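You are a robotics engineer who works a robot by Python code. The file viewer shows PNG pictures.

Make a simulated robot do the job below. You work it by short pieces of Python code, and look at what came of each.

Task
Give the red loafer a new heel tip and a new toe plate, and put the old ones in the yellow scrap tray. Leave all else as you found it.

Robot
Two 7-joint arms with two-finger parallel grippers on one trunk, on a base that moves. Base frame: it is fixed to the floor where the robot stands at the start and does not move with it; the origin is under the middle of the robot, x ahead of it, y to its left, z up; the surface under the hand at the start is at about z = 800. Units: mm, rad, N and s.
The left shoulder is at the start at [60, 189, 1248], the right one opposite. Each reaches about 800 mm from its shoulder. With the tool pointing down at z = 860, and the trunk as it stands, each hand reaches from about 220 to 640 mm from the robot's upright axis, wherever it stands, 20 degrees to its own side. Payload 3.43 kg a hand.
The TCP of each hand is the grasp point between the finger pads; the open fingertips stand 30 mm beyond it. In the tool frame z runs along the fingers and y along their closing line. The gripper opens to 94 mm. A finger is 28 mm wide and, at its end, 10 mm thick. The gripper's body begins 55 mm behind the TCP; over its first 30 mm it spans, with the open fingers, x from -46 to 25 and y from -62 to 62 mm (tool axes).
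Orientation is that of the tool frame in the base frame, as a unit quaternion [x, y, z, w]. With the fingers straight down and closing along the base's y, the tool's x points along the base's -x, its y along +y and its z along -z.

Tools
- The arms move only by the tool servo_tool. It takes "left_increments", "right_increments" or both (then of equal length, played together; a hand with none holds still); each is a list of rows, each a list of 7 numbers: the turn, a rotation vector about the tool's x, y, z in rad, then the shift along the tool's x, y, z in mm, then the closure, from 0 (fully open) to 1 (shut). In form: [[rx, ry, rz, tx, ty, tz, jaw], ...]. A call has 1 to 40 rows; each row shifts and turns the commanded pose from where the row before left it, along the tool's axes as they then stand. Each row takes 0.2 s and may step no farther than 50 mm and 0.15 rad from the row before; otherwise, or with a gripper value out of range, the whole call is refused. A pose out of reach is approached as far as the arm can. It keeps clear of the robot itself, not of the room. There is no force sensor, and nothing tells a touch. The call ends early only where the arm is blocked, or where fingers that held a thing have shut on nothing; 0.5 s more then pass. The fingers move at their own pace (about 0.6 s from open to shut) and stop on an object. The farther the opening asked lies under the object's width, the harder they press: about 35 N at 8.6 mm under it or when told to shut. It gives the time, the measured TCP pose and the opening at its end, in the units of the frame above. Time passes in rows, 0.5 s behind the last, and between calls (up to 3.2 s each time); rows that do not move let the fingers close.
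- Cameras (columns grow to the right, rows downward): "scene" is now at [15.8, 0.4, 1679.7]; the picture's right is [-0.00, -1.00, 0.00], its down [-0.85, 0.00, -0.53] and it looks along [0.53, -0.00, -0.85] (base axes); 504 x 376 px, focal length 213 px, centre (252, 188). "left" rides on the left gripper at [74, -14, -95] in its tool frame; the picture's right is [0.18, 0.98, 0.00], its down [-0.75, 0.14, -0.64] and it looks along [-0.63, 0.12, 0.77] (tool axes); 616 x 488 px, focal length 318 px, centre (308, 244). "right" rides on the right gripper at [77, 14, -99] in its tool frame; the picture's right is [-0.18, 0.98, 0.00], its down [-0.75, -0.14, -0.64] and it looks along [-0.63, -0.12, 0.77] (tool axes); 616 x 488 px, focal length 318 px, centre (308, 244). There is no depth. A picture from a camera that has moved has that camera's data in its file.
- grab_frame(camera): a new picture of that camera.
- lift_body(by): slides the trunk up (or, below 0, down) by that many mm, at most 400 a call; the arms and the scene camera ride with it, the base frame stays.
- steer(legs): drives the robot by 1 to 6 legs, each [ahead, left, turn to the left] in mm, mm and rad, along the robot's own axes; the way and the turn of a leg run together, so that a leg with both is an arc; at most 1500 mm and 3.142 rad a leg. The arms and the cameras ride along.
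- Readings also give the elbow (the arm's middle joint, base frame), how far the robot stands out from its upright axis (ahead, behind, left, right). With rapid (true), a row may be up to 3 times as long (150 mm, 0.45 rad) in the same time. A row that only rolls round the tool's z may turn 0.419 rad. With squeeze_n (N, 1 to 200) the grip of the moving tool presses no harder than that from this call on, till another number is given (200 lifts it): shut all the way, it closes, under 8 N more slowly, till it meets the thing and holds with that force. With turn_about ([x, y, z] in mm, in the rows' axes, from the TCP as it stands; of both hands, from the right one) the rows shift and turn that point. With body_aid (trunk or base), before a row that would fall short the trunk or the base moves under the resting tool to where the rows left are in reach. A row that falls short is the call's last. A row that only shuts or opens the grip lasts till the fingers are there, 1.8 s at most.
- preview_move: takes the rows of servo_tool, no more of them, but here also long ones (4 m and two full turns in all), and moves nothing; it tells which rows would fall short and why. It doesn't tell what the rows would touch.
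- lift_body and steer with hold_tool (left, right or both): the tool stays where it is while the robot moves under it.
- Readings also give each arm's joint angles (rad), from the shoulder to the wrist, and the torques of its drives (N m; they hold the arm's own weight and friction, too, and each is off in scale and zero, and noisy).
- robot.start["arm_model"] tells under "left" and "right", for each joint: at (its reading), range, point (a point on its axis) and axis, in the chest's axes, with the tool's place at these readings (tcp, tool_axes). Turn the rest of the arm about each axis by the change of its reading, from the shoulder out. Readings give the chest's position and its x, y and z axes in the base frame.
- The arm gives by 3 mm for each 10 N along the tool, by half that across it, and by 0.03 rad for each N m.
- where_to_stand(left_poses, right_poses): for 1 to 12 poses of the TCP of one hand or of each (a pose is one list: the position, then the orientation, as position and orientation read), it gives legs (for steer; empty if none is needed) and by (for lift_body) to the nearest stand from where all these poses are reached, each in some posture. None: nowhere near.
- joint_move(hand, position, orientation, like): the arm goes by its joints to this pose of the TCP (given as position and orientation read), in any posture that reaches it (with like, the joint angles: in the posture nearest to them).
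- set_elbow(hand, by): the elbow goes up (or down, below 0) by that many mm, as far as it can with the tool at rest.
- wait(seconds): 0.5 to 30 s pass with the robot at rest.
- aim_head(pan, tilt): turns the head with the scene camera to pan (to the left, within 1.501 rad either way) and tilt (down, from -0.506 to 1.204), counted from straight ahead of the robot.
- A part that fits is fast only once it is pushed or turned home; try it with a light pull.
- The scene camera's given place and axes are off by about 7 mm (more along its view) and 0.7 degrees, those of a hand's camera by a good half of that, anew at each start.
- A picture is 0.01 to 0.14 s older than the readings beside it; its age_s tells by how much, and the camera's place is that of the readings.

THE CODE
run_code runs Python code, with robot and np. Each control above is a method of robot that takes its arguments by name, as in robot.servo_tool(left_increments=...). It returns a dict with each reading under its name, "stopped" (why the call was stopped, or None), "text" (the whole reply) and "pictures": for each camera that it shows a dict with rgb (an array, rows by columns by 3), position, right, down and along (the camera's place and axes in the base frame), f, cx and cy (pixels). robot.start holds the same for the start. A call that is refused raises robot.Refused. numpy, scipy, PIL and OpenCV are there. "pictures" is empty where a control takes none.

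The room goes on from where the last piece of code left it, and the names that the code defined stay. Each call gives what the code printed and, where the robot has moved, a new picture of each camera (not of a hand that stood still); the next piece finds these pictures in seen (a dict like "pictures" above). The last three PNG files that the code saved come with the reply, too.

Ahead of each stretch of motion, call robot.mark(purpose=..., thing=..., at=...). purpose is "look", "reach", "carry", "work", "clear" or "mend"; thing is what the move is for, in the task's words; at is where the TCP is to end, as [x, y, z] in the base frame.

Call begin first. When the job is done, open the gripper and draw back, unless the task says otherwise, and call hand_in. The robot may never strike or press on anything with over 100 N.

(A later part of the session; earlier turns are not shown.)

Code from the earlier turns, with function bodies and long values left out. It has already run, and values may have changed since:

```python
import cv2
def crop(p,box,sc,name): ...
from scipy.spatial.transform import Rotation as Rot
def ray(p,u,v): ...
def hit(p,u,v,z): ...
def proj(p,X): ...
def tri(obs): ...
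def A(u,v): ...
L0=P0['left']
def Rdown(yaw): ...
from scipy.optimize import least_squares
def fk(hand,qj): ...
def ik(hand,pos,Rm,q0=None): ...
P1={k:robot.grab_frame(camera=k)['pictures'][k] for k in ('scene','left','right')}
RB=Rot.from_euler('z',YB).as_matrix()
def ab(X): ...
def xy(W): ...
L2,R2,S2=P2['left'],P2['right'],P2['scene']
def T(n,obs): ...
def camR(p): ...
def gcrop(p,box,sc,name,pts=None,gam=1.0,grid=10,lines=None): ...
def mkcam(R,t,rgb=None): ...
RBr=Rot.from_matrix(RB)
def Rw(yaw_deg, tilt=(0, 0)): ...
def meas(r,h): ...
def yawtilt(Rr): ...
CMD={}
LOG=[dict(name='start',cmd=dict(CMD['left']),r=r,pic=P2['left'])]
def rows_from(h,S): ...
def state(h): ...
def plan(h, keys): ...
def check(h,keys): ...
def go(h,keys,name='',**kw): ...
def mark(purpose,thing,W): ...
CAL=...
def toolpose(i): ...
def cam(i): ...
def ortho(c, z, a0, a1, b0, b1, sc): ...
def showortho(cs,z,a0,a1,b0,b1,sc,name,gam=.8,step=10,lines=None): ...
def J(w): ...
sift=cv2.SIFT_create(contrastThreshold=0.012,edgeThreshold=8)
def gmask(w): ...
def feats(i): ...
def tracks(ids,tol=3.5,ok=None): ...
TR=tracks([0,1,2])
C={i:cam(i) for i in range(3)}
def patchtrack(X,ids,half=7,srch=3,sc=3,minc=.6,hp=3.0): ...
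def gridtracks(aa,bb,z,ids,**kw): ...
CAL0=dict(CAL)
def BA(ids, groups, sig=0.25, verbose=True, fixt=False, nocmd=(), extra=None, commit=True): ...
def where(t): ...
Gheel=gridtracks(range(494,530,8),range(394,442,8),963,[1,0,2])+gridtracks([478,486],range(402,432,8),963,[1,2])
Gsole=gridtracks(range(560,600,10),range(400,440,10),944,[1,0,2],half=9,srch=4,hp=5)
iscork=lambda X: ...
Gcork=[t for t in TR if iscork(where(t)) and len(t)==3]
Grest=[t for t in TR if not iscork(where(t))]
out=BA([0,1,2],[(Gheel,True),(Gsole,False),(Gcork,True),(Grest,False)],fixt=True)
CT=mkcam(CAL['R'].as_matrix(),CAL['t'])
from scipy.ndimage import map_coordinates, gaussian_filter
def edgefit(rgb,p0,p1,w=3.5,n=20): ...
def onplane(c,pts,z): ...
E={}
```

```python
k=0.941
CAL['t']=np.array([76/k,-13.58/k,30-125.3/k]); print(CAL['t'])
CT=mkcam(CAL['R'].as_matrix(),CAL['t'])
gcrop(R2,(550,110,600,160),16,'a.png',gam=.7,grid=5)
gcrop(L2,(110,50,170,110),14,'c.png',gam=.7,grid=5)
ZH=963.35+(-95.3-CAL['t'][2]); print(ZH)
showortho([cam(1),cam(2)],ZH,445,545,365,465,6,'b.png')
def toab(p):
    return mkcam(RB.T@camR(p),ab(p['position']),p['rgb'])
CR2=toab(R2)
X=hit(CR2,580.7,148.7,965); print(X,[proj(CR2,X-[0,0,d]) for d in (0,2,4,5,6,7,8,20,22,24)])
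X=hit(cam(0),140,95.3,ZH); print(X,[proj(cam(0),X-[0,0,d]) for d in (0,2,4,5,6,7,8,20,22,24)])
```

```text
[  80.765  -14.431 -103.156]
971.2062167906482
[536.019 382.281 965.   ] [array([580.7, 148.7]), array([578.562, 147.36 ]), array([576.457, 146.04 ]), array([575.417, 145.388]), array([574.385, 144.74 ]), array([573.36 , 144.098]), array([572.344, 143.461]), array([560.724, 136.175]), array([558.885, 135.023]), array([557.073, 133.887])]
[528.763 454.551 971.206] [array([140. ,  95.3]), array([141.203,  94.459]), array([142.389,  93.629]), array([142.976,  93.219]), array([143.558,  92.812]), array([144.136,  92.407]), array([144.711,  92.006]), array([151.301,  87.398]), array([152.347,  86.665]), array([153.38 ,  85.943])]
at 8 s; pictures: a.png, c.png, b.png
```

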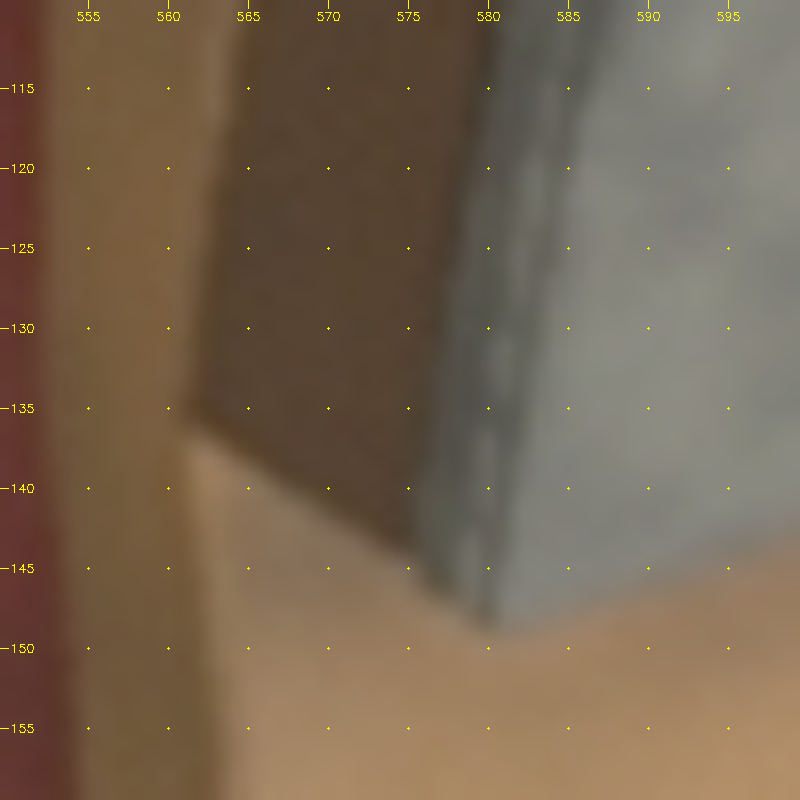

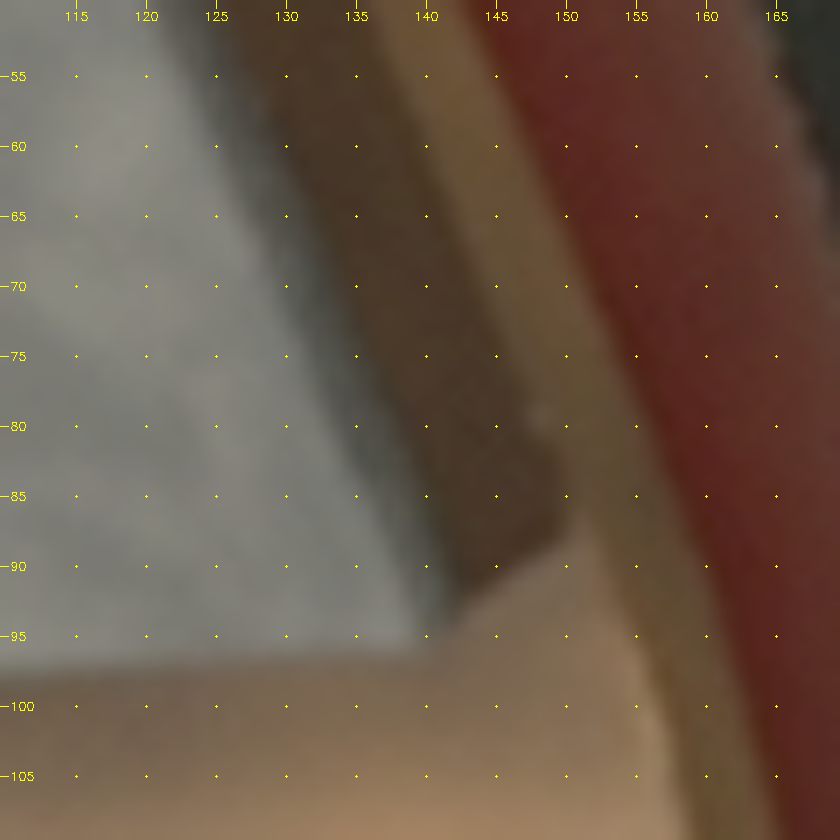

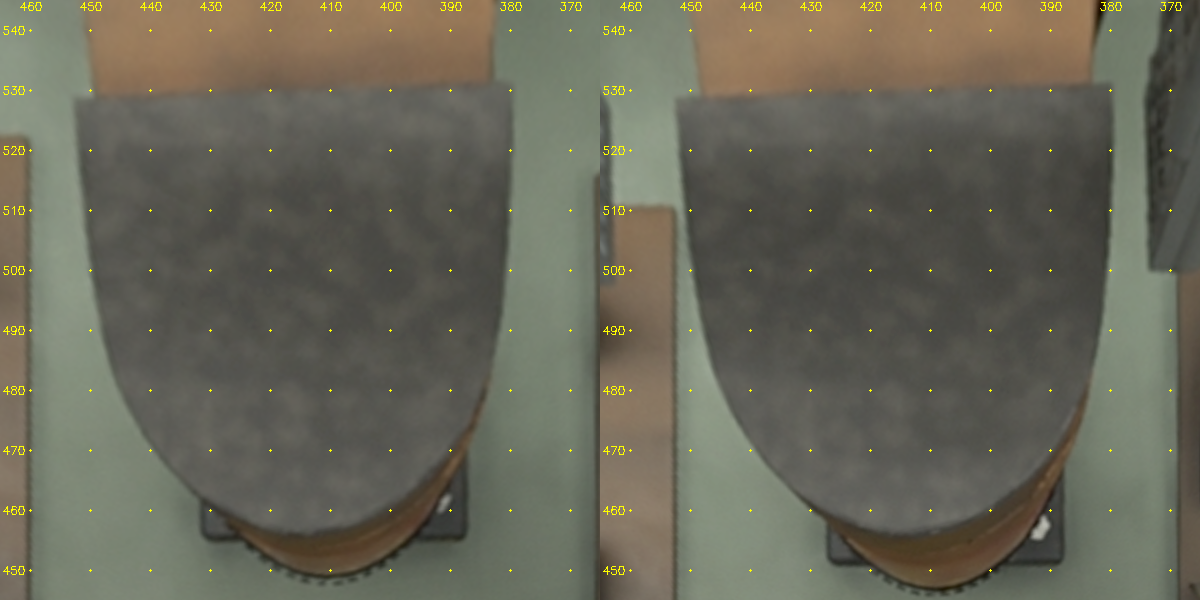

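```python
mark('reach','old heel tip',[495,415,996.5])
r=go('left',[(3,dict(p=[494,414.5,996],yaw=2.1))],'at heel')
PR4=robot.grab_frame(camera='right')['pictures']['right']
gcrop(PR4,(540,40,616,160),9,'a.png',gam=.7)
ids=[0,1,2,3]
TR=tracks(ids)
Gheel=gridtracks(range(488,524,8),range(394,442,8),ZH,[2,0,1,3])+gridtracks([472,480],range(402,432,8),ZH,[2,1,3])
iscork=lambda X: 520<X[0]<595 and 650<X[1]<740 and abs(X[2]-814)<5
Gcork=[t for t in TR if iscork(where(t)) and len(t)>=3]; Grest=[t for t in TR if not iscork(where(t))]
out=BA(ids,[(Gheel,True),(Gcork,True),(Grest,False)],fixt=True)
print(toolpose(3)[0])
```

```text
3 at heel t 9.4 stopped None cmd [494.  414.5 996.    2.1] meas [495.041 415.518 995.7  ] [1.996 0.002 0.002] open 80.9 tq [-0.02, -10.45, -6.61, -0.13, 0.04, -0.03, -0.03]
med err 0.05928499873974147 cal rot deg [-0.118 -0.215  0.152] +- [0.119 0.12  0.124] t [ 74.  -14.3 -95.3] +- [0.01 0.01 0.01] off [1.12  0.452 0.351] [0.001 0.001 0.   ]
0 fit-cmd [1.06 0.34 0.07] [0.002 0.001 0.002] meas [0. 0. 0.] [0.002 0.002 0.002] pic [ 2.  -1.2  1. ] [0.003 0.    0.002]
1 fit-cmd [ 0.9   0.43 -0.34] [ 0.001 -0.001  0.001] meas [1.1 1.1 0.5] [-0.002 -0.002  0.002] pic [ 0.9  1.1 -0.2] [ 0.    -0.003  0.001]
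2 fit-cmd [1.3  0.64 1.03] [ 0.001 -0.    -0.001] meas [ 1.4  0.9 -0.2] [ 0.002  0.002 -0.002] pic [1.1 0.3 1.5] [ 0.002  0.001 -0.   ]
3 fit-cmd [1.34 0.45 0.69] [ 0.002  0.003 -0.001] meas [ 1.   1.  -0.3] [ 0.002  0.002 -0.002] pic [2.1 0.6 0.7] [ 0.003  0.004 -0.002]
plane 0 38 z 963.1677044949115 median 963.1920732264585
plane 1 142 z 806.8238165376765 median 806.8469938079421
[495.339 414.946 996.689]
at 9 s; pictures: scene, left, a.png
```

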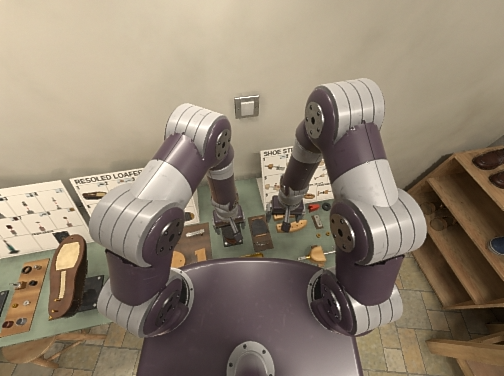

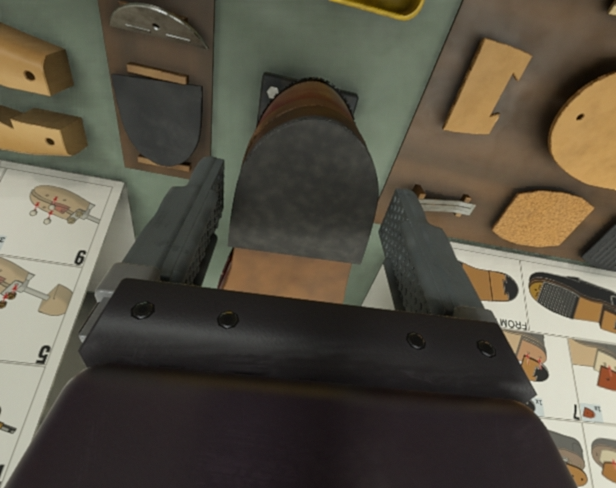

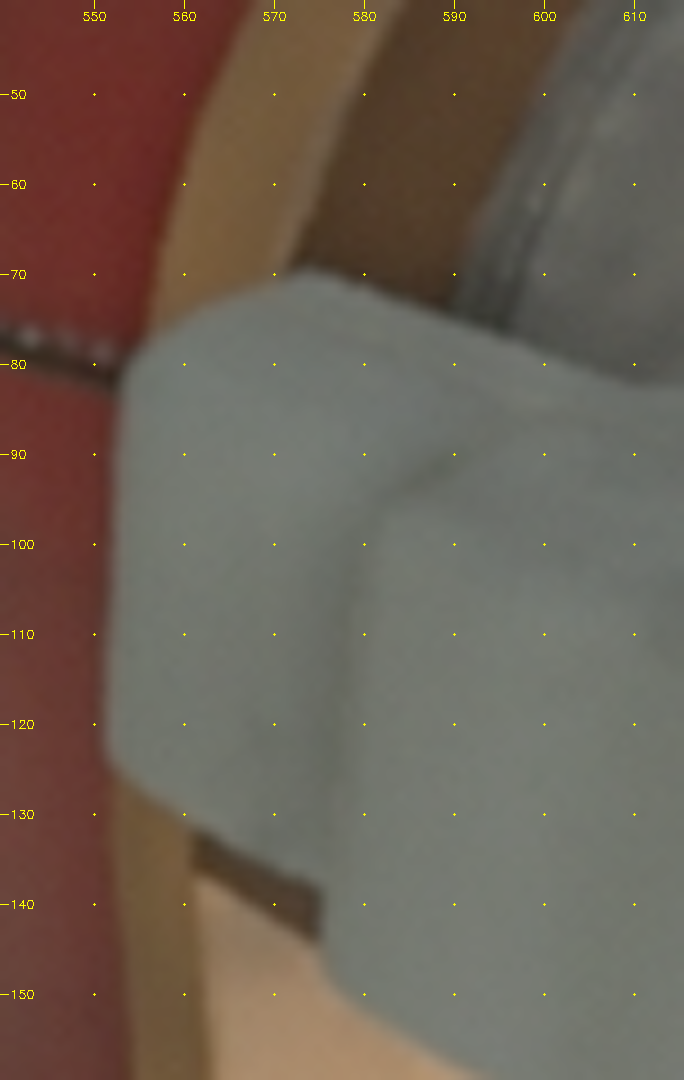

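```python
import inspect
TFIX=np.array([80.765,-14.431,-103.156]); TNOM=np.array([74,-14.3,-95.3])
CAL['t']=TFIX.copy(); CAL0['t']=TFIX.copy()
_BA=BA
def BA(ids,groups,**kw):
    # the pictures' reported places refer to the nominal mount: shift them to the present prior
    keep={}
    for i in ids:
        pic=LOG[i]['pic']; keep[i]=pic['position'].copy()
        pic['position']=pic['position']+(Rot.from_matrix(camR(pic))*CAL0['R'].inv()).apply(CAL0['t']-TNOM)
    try: return _BA(ids,groups,**kw)
    finally:
        for i in ids: LOG[i]['pic']['position']=keep[i]
o,d=ray(CR2,573.5,69.3); print(o+d*(376.8-o[1])/d[1]+[-4.7,-2.8,6.1])
CT=mkcam(CAL['R'].as_matrix(),CAL['t'],LOG[3]['pic']['rgb'])
def toolcam(i): # tool frame turned so that 'a' is ahead of the camera, z up, origin at the TCP
    return mkcam((Rdown(0)*CAL['R']).as_matrix(),Rdown(0).apply(CAL['t']),LOG[i]['pic']['rgb'])
showortho([toolcam(3)],-25.6,-50,50,-55,55,8,'a.png',gam=.6)
```

```text
[483.461 374.    964.895]
at 9 s; pictures: a.png
```

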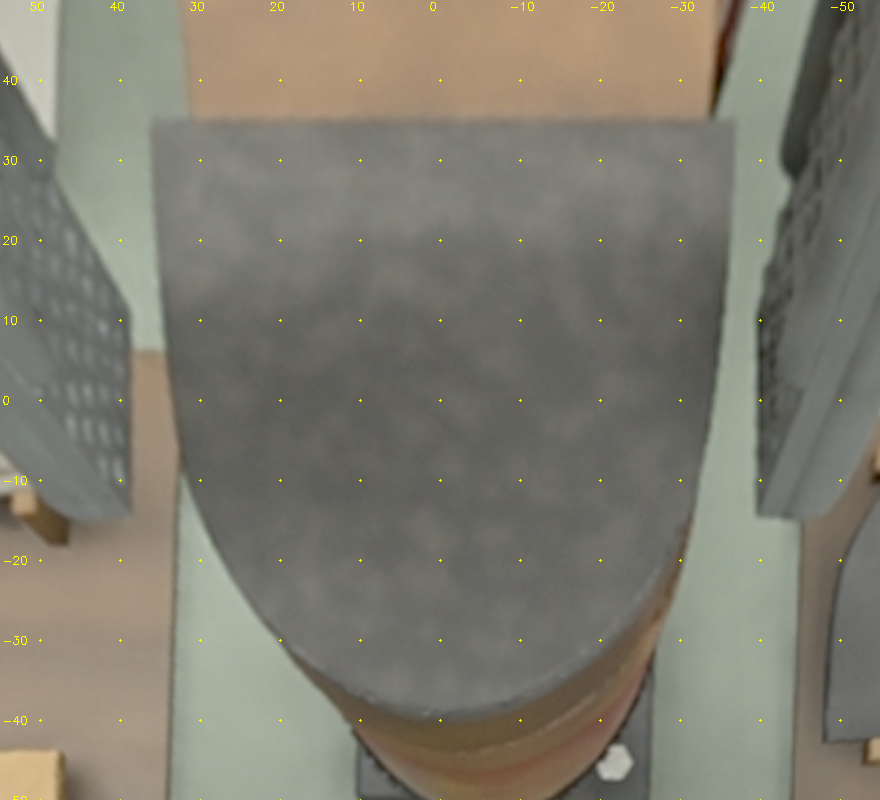

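```python
r=go('left',[(1,dict(jaw=1.0))],'grip old heel')
PR5=robot.grab_frame(camera='right')['pictures']['right']
gcrop(PR5,(540,40,616,160),9,'a.png',gam=.7)
showortho([toolcam(4)],-25.6,-50,50,-55,55,8,'b.png',gam=.6)
```

```text
4 grip old heel t 10.5 stopped None cmd [494.  414.5 996.    2.1] meas [494.647 415.676 995.7  ] [2.108 0.002 0.002] open 71.0 tq [0.39, -10.67, -6.44, -0.4, 0.18, 0.09, 0.2]
at 11 s; pictures: scene, left, a.png, b.png
```

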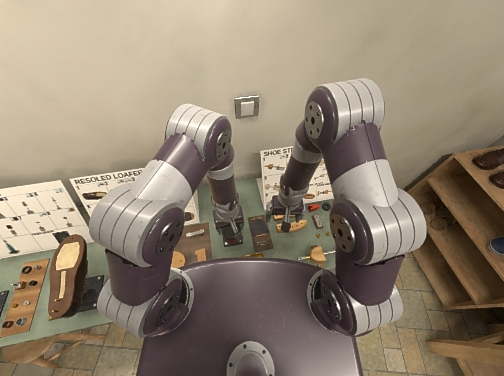

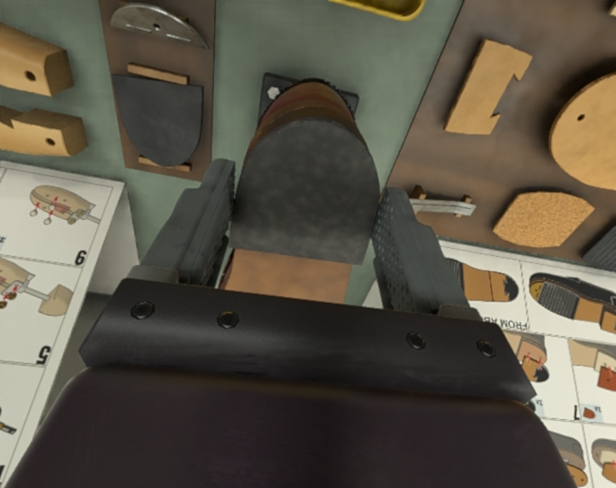

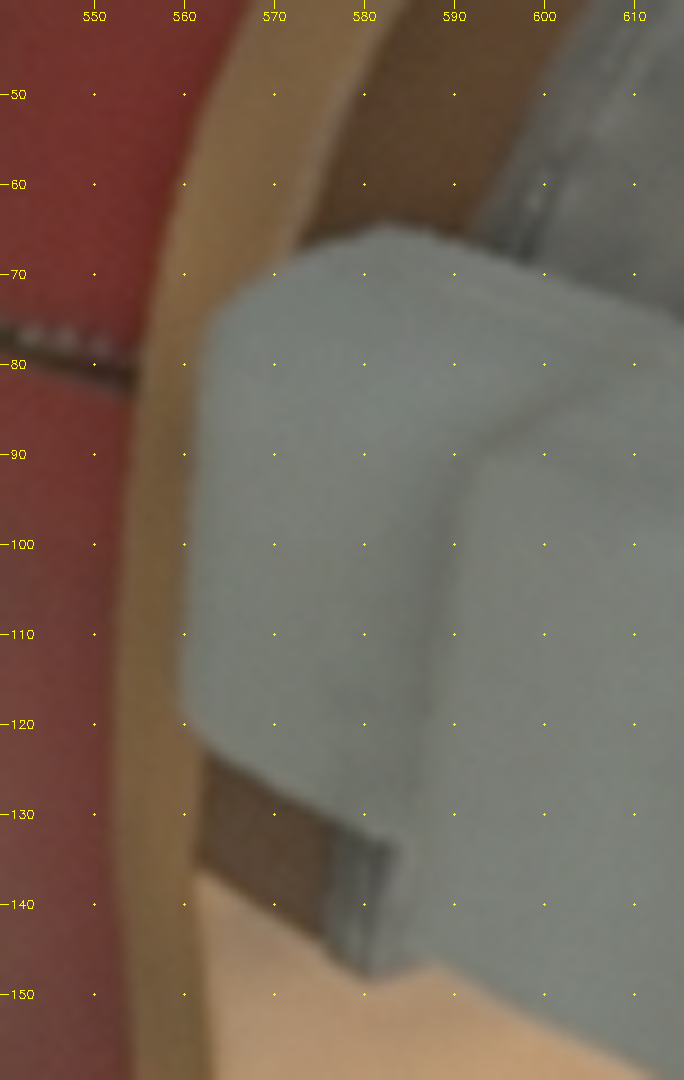

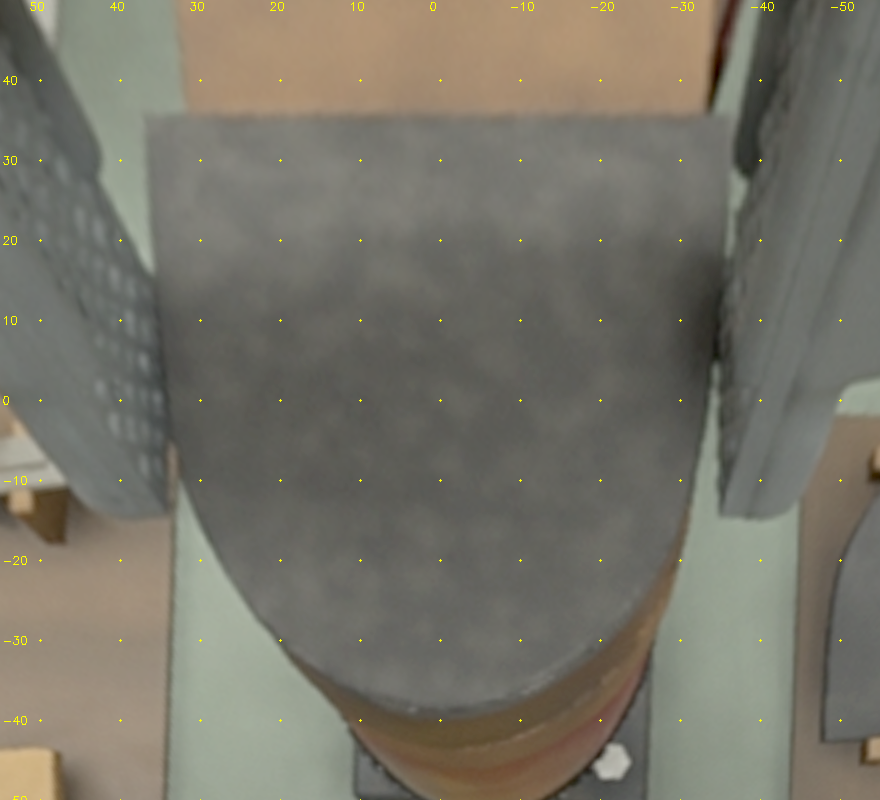

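```python
mark('work','old heel tip',[495,415,1022])
r=go('left',[(4,dict(dp=[0,0,9])),(3,dict(dp=[0,0,16]))],'pull old heel')
PR6=robot.grab_frame(camera='right')['pictures']['right']
gcrop(PR6,(500,0,616,170),6,'a.png',gam=.7)
showortho([toolcam(4),toolcam(5)],-25.6,-70,50,-55,55,6,'b.png',gam=.6)
```

```text
5 pull old heel t 12.4 stopped None cmd [ 494.   414.5 1021.     2.1] meas [ 494.857  416.963 1023.   ] [ 2.221 -0.     0.   ] open 71.0 tq [-0.16, -8.48, -6.35, -0.76, 0.06, 0.07, 0.0]
at 13 s; pictures: scene, left, a.png, b.png
```

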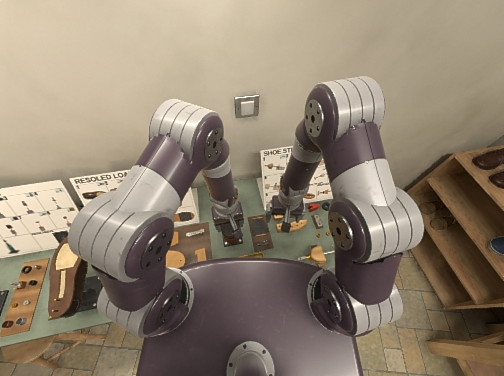

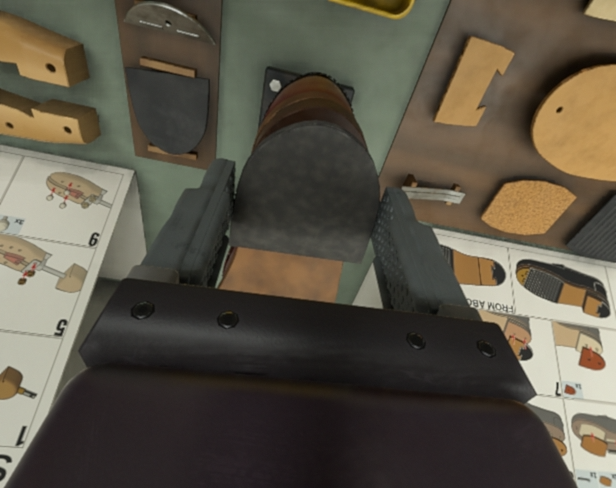

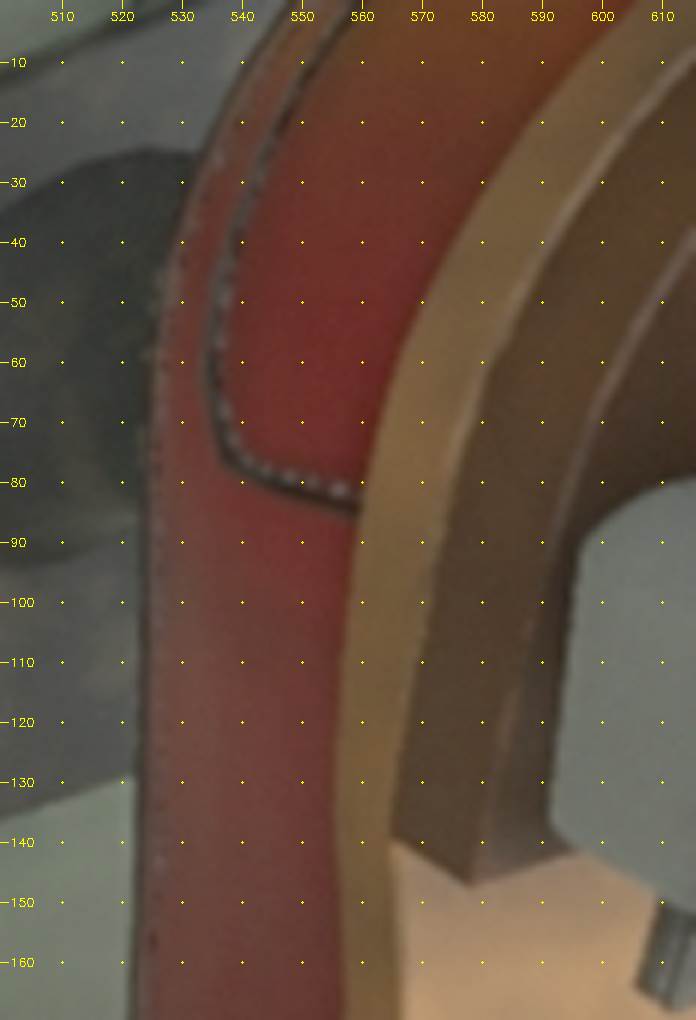

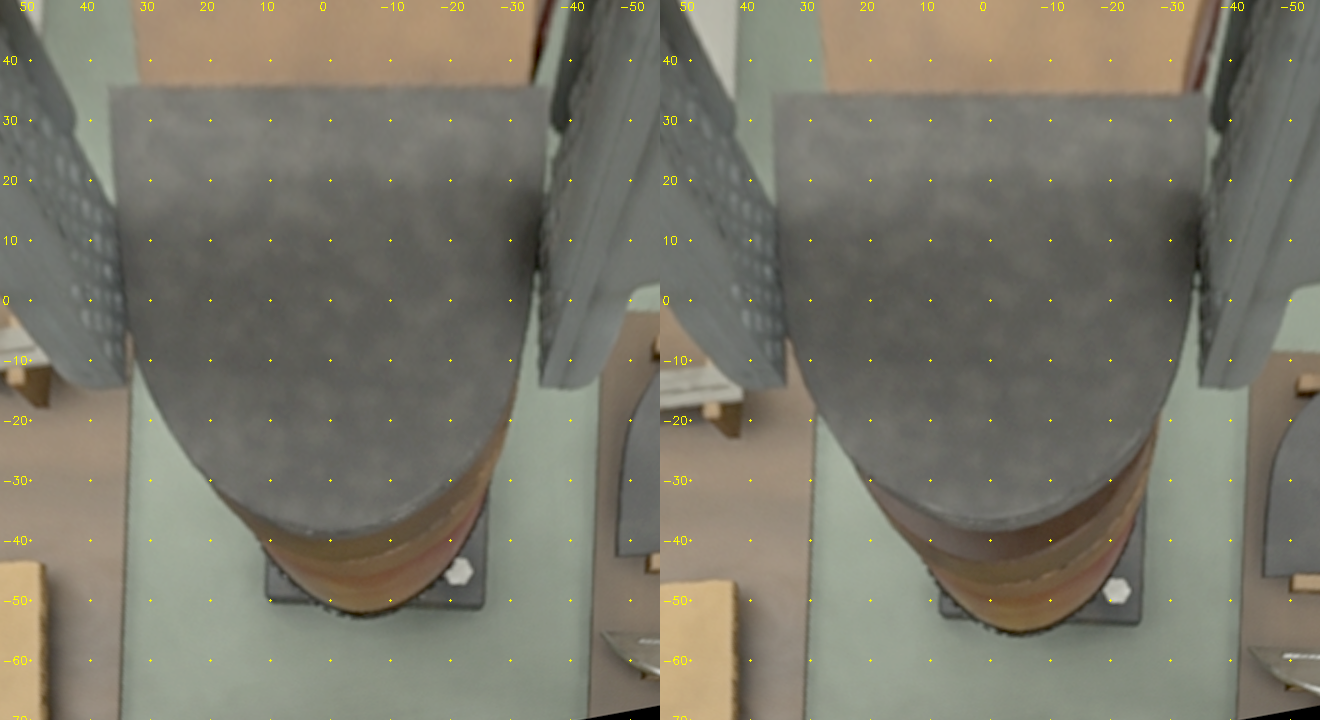

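```python
print(r['text'])
def campic(pic):
    Rt=RBr.inv()*Rot.from_matrix(camR(pic))*CAL0['R'].inv(); pt=ab(pic['position'])-Rt.apply(TNOM)
    return mkcam((Rt*CAL['R']).as_matrix(),pt+Rt.apply(CAL['t']),pic['rgb'])
HIDEHEEL=[[225,110],[390,110],[390,270],[225,270]]
LOG[5]['hide']=HIDEHEEL
ids=[0,1,2,3,4,5]
TR=tracks(ids)
Gheel=gridtracks(range(488,524,8),range(394,442,8),ZH,[2,0,1,3,4])+gridtracks([472,480],range(402,432,8),ZH,[2,1,3,4])
Gcork=[t for t in TR if iscork(where(t)) and len(t)>=4]; Grest=[t for t in TR if not iscork(where(t)) and len(t)>=3]
out=BA(ids,[(Gheel,True),(Gcork,True),(Grest,False)],fixt=True)
showortho([campic(L0),campic(P1['left'])],820,280,450,290,530,2.6,'a.png',step=20)
showortho([cam(1),cam(3),cam(5)],815,430,610,235,345,4.4,'b.png',gam=.6)
gcrop(LOG[3]['pic'],(90,0,230,185),6,'c.png',gam=.6,grid=0)
```

```text
t: 12.4
left_position: [619.1, 188.3, 1023.0]
left_orientation: [0.182, 0.983, 0.0, 0.0]
left_opening: 71.0
left_joint angles: [-0.428, 0.394, 0.749, 1.916, -0.007, 0.079, 0.677]
left_joint torques: [-0.16, -8.48, -6.35, -0.76, 0.06, 0.07, 0.0]
left_elbow: [589.0, 238.0, 1493.4]
right_position: [524.0, 23.2, 1050.9]
right_orientation: [0.298, 0.955, 0.0, -0.002]
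right_opening: 93.9
right_joint angles: [-0.269, 0.532, 0.347, 2.196, -0.003, 0.066, 0.274]
right_joint torques: [1.11, -9.53, -5.93, -1.21, 0.01, -0.03, -0.16]
right_elbow: [472.4, 41.5, 1525.5]
left joints allow a turn about the tool's z of: [6.283, -5.061]
trunk travel left (down, up): [-888.0, 102.0]
robot x, y, heading: [315.3, 307.5, -0.61]
stands out: [379.0, 265.0, 276.0, 269.0]
chest position: [320.7, 304.0, 1313.4]
chest axes: [[0.8217, -0.5699, -0.0023], [0.5699, 0.8217, -0.0001], [0.0019, -0.0013, 1.0]]
head pan, tilt: [-0.003, 1.009]
med err 0.06587899281284137 cal rot deg [-0.097 -0.209  0.045] +- [0.105 0.111 0.115] t [  80.765  -14.431 -103.156] +- [0.01 0.01 0.01] off [1.07  0.724 0.583] [0.001 0.001 0.001]
0 fit-cmd [1.04 0.38 0.32] [0.002 0.001 0.002] meas [0. 0. 0.] [0.002 0.002 0.002] pic [ 2.  -1.2  1. ] [0.003 0.    0.002]
1 fit-cmd [0.8  0.71 0.21] [ 0.    -0.002  0.001] meas [1.1 1.1 0.5] [-0.002 -0.002  0.002] pic [ 0.9  1.1 -0.2] [ 0.    -0.003  0.001]
2 fit-cmd [1.16 1.04 1.28] [ 0.001 -0.001 -0.002] meas [ 1.4  0.9 -0.2] [ 0.002  0.002 -0.002] pic [1.1 0.3 1.5] [ 0.002  0.001 -0.   ]
3 fit-cmd [1.13 0.87 0.79] [ 0.002  0.002 -0.001] meas [ 1.   1.  -0.3] [ 0.002  0.002 -0.002] pic [2.1 0.6 0.7] [ 0.003  0.004 -0.002]
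4 fit-cmd [0.87 0.36 0.41] [ 0.002  0.002 -0.   ] meas [ 0.6  1.2 -0.3] [0.002 0.002 0.   ] pic [2.2 0.5 0.7] [ 0.004  0.001 -0.001]
5 fit-cmd [1.53 1.07 0.55] [0.001 0.001 0.004] meas [0.9 2.5 2. ] [0.    0.    0.002] pic [0.  0.9 2. ] [ 0.    -0.002  0.004]
plane 0 38 z 970.1660355677577 median 970.1768622956287
plane 1 178 z 812.9140580739032 median 812.944383702973
at 13 s; pictures: a.png, b.png, c.png
```

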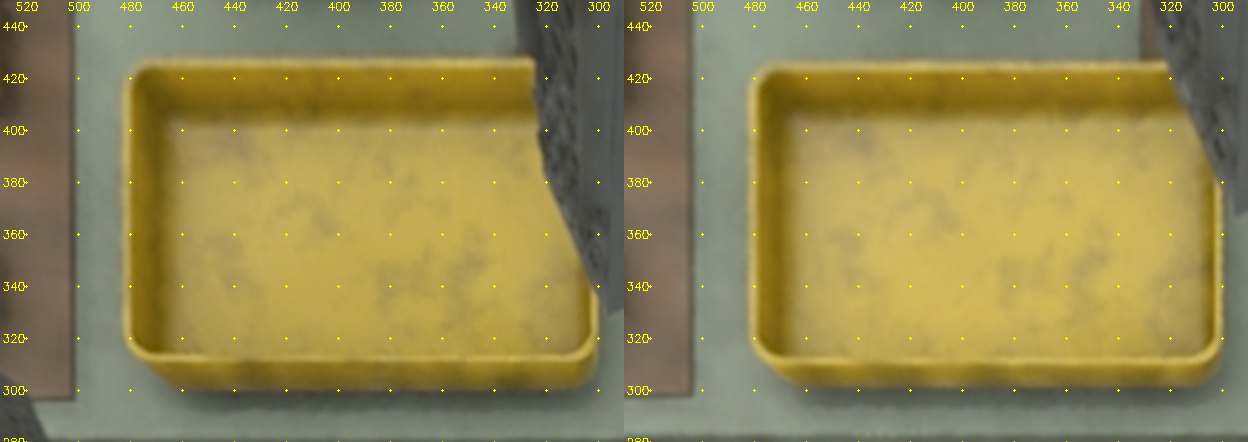

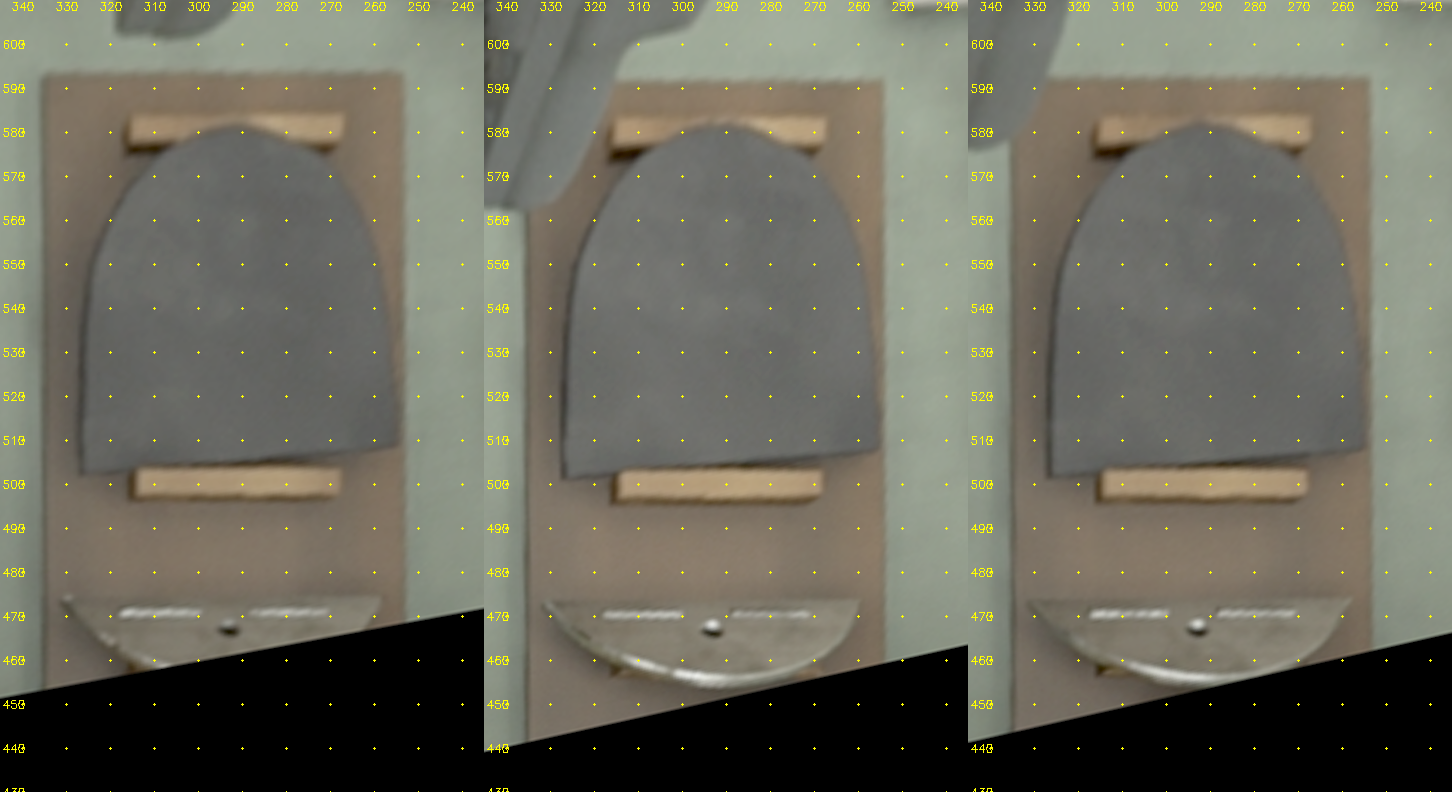

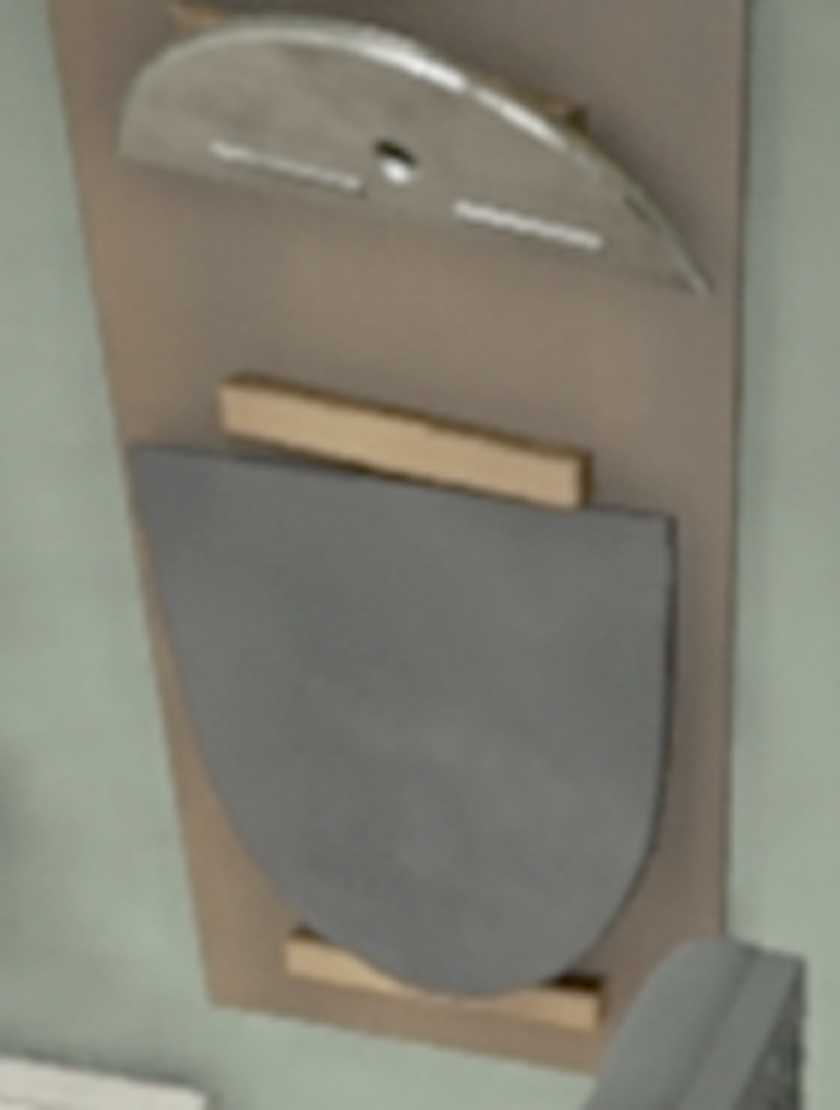

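```python
def go2(kl,kr,name='',**kw):
    SL=plan('left',kl);SR=plan('right',kr)
    r=robot.servo_tool(left_increments=rows_from('left',SL),right_increments=rows_from('right',SR),**kw)
    for h,S in (('left',SL),('right',SR)):
        e=S[-1]; CMD[h]=dict(p=e[:3].copy(),yaw=e[3],tilt=e[4:6].copy(),jaw=e[6]); pm,Rm=meas(r,h)
        print(h,name,'t',r['t'],'stopped',r['stopped'],'cmd',e[:4],'meas',pm,np.array(yawtilt(Rm)),'open',r[h+'_opening'])
    LOG.append(dict(name=name,cmd=dict(CMD['left']),r=r,pic=robot.grab_frame(camera='left')['pictures']['left'])); print(len(LOG)-1)
    return r
kl=[(5,dict(p=[388,385,1008],yaw=-6)),(5,dict(p=[369,364,880],yaw=-14)),(3,dict(p=[368,362,848],yaw=-15))]
S=check('left',kl); print(S[:,:4])
kr=[(7,dict(p=[410,80,1051])),(6,{})]
S=check('right',kr)
```

```text
13 rows; max turn 0.037308071366195905 max step 33.832442566950505
left hand would fall short: row 3, 4, 5 (row 3: the arm would meet the robot's body; short by 9.0 mm and 0.017 rad; another posture of the arm reaches the last pose; with body_aid the robot looks for a place from which the rows are in reach)
[[ 484.007  412.217 1020.403    1.515]
 [ 459.782  406.471 1018.69     0.022]
 [ 429.952  398.917 1015.975   -1.99 ]
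 [ 403.149  391.208 1012.373   -4.127]
 [ 388.     385.    1008.      -6.   ]
 [ 381.991  379.849  993.996   -7.779]
 [ 376.947  374.596  966.534   -9.724]
 [ 373.007  369.818  933.273  -11.58 ]
 [ 370.311  366.093  901.875  -13.091]
 [ 369.     364.     880.     -14.   ]
 [ 368.486  362.999  865.233  -14.492]
 [ 368.132  362.277  853.061  -14.857]
 [ 368.     362.     848.     -15.   ]]
13 rows; max turn 0.0 max step 33.97445620347173
every row is in reach
at 13 s; pictures: scene
```

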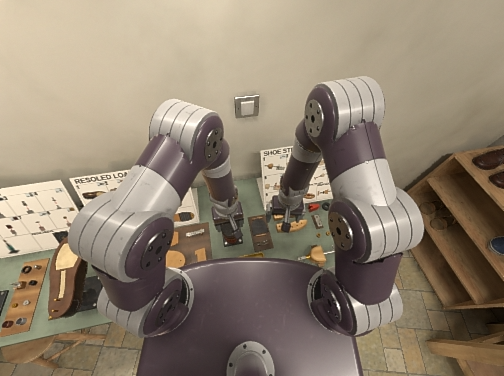

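```python
def pv(h,keys):
    S=plan(h,keys); return robot.preview_move(**{h+'_increments':rows_from(h,S)})['text']
for yw in (-45,-60,-90):
  for b in (350,435):
    kl=[(8,dict(p=[440,(415+b)/2,1018],yaw=yw*.65)),(4,dict(p=[385,b,1005],yaw=yw)),(5,dict(p=[371,b,880])),(3,dict(p=[370,b,848]))]
    print(yw,b,pv('left',kl))
```

```text
-45 350 left hand would fall short: row 9, 10, 11, 12, 13 (row 9: the arm would meet the robot's body; short by 10.0 mm and 0.052 rad; another posture of the arm reaches the last pose; with body_aid the robot looks for a place from which the rows are in reach)
-45 435 left hand would fall short: row 8, 9, 10, 11, 12 (row 8: the arm would meet the robot's body; short by 6.0 mm and 0.052 rad; another posture of the arm reaches the last pose; with body_aid the robot looks for a place from which the rows are in reach)
-60 350 left hand would fall short: row 9, 10, 11, 12 (row 9: the arm would meet the robot's body; short by 6.0 mm and 0.035 rad; another posture of the arm reaches the last pose; with body_aid the robot looks for a place from which the rows are in reach)
-60 435 left hand would fall short: row 8, 9, 10, 11, 12, 13 (row 8: the arm would meet the robot's body; short by 4.0 mm and 0.035 rad; another posture of the arm reaches the last pose; with body_aid the robot looks for a place from which the rows are in reach)
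-90 350 every row is in reach
-90 435 left hand would fall short: row 10, 11, 12, 13, 15, 16, 17, 18, 19, 20 (row 10: the arm would meet the robot's body; short by 4.0 mm and 0.052 rad; another posture of the arm reaches the last pose; with body_aid the robot looks for a place from which the rows are in reach)
at 13 s; pictures: scene
```

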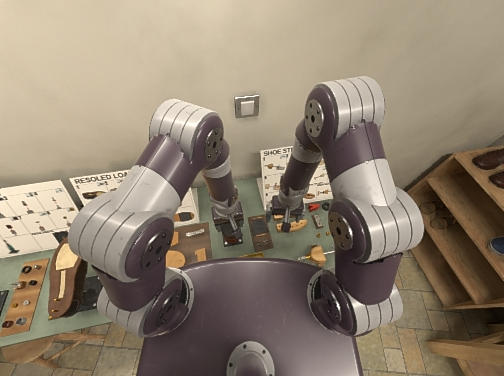

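```python
for yw,a,b in ((-90,372,385),(-90,374,400),(-90,374,418),(-100,374,418),(-110,374,418),(90,374,345),(90,380,345),(75,374,345),(90,378,422),(75,378,422),(60,378,422)):
    kl=[(10,dict(p=[460,(415+b)/2,1018],yaw=yw*.7)),(5,dict(p=[388,b,1005],yaw=yw)),(5,dict(p=[a,b,880])),(3,dict(p=[a,b,845]))]
    print(yw,a,b,pv('left',kl)[:170])
```

```text
-90 372 385 every row is in reach
-90 374 400 every row is in reach
-90 374 418 every row is in reach
-100 374 418 every row is in reach
-110 374 418 every row is in reach
90 374 345 every row is in reach
90 380 345 every row is in reach
75 374 345 every row is in reach
90 378 422 every row is in reach
75 378 422 every row is in reach
60 378 422 every row is in reach
at 13 s; pictures: scene
```

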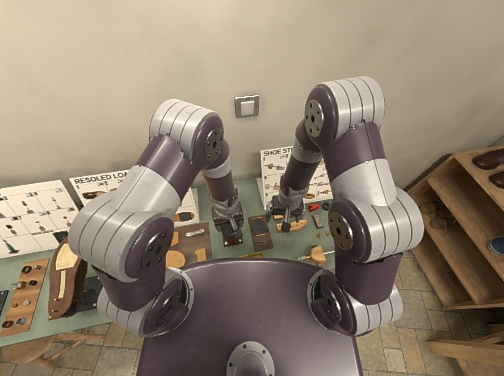

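```python
rim=[hit(cam(5),u,v,820) for u,v in ((340,2),(395,17))]; print(rim)
assert abs(rim[0][0]-426)<5
mark('carry','old heel tip to the yellow scrap tray',[370,352,848])
kl=[(8,dict(p=[440,383,1018],yaw=-58)),(4,dict(p=[384,354,1000],yaw=-86)),(5,dict(p=[370.5,352,880],yaw=-90)),(3,dict(p=[370,352,849]))]
S=check('left',kl)
kr=[(8,dict(p=[410,80,1051])),(12,{})]
r=go2(kl,kr,'over tray')
print(r['text'])
```

```text
[array([424.597, 424.476, 820.   ]), array([424.065, 469.09 , 820.   ])]
20 rows; max turn 0.1739006865930791 max step 30.52258032229385
every row is in reach
Traceback (most recent call last):
  File "code26", line 8, in <module>
    r=go2(kl,kr,'over tray')
  File "code23", line 4, in go2
    r=robot.servo_tool(left_increments=rows_from('left',SL),right_increments=rows_from('right',SR),**kw)
Refused: row 4 steps farther than a row can; nothing moved
at 13 s; pictures: scene
```

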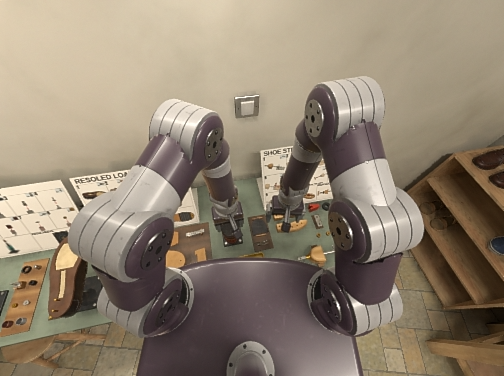

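```python
kl=[(2,dict(p=[488,411,1021],yaw=-8)),(7,dict(p=[440,383,1018],yaw=-60)),(4,dict(p=[384,354,1000],yaw=-86)),(5,dict(p=[370,352,880],yaw=-90)),(3,dict(p=[369,352,849]))]
S=check('left',kl)
kr=[(8,dict(p=[410,80,1051])),(13,{})]
r=go2(kl,kr,'over tray')
print(r['text'])
```

```text
21 rows; max turn 0.1404695638489879 max step 30.52723058631045
every row is in reach
left over tray t 17.5 stopped None cmd [369. 352. 849. -90.] meas [369.606 351.53  848.8  ] [-89.642  -0.001   0.003] open 70.6
right over tray t 17.5 stopped None cmd [ 410.      80.    1051.     -11.693] meas [ 411.237   80.514 1051.3  ] [-11.46   -0.      0.004] open 93.9
6
t: 17.5
left_position: [478.2, 177.5, 848.8]
left_orientation: [0.833, 0.553, -0.001, -0.001]
left_opening: 70.6
left_joint angles: [-0.951, 0.906, 0.993, 1.428, -0.007, -0.185, -0.405]
left_joint torques: [0.12, -11.14, -4.69, 0.84, 0.03, 0.08, -0.06]
left_elbow: [477.4, 164.2, 1326.3]
right_position: [409.7, -88.0, 1051.3]
right_orientation: [0.298, 0.955, 0.0, -0.002]
right_opening: 93.9
right_joint angles: [0.328, 0.463, 0.436, 2.239, -0.258, 0.005, -0.072]
right_joint torques: [0.69, -9.08, -6.15, -0.61, -0.08, 0.01, -0.09]
right_elbow: [391.4, -59.2, 1528.1]
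left joints allow a turn about the tool's z of: [2.618, -3.316]
right joints allow a turn about the tool's z of: [6.109, -5.411]
trunk travel left (down, up): [-886.0, 104.0]
robot x, y, heading: [315.3, 307.5, -0.61]
stands out: [360.0, 265.0, 280.0, 334.0]
chest position: [318.2, 304.0, 1313.1]
chest axes: [[0.8217, -0.5699, -0.001], [0.5699, 0.8217, 0.0012], [0.0002, -0.0015, 1.0]]
head pan, tilt: [-0.003, 1.009]
at 18 s; pictures: scene, right, left
```

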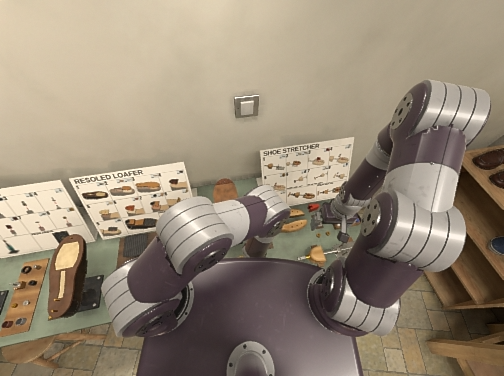

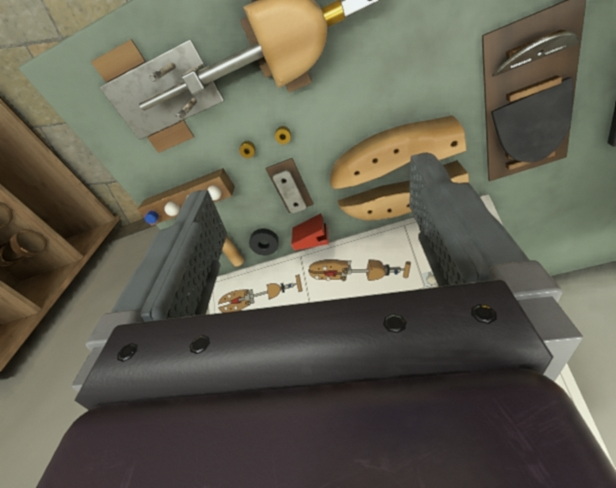

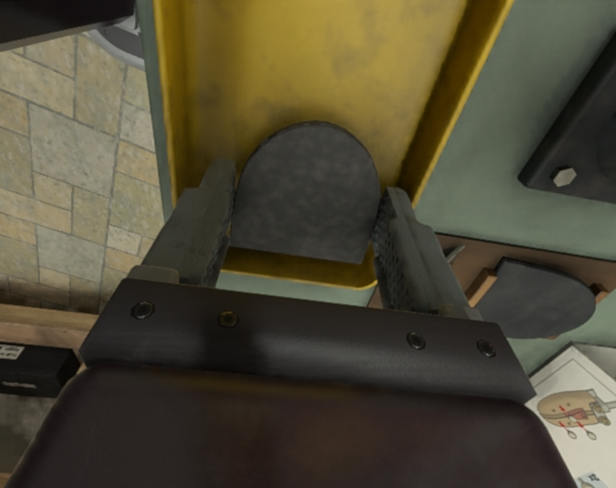

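```python
PR7=seen['right']
gcrop(LOG[6]['pic'],(430,225,616,350),7,'a.png',gam=.55)
gcrop(PR7,(475,15,595,185),6,'b.png',gam=.55)
showortho([cam(6)],820,290,450,280,440,5,'c.png',gam=.6)
```

```text
at 18 s; pictures: a.png, b.png, c.png
```

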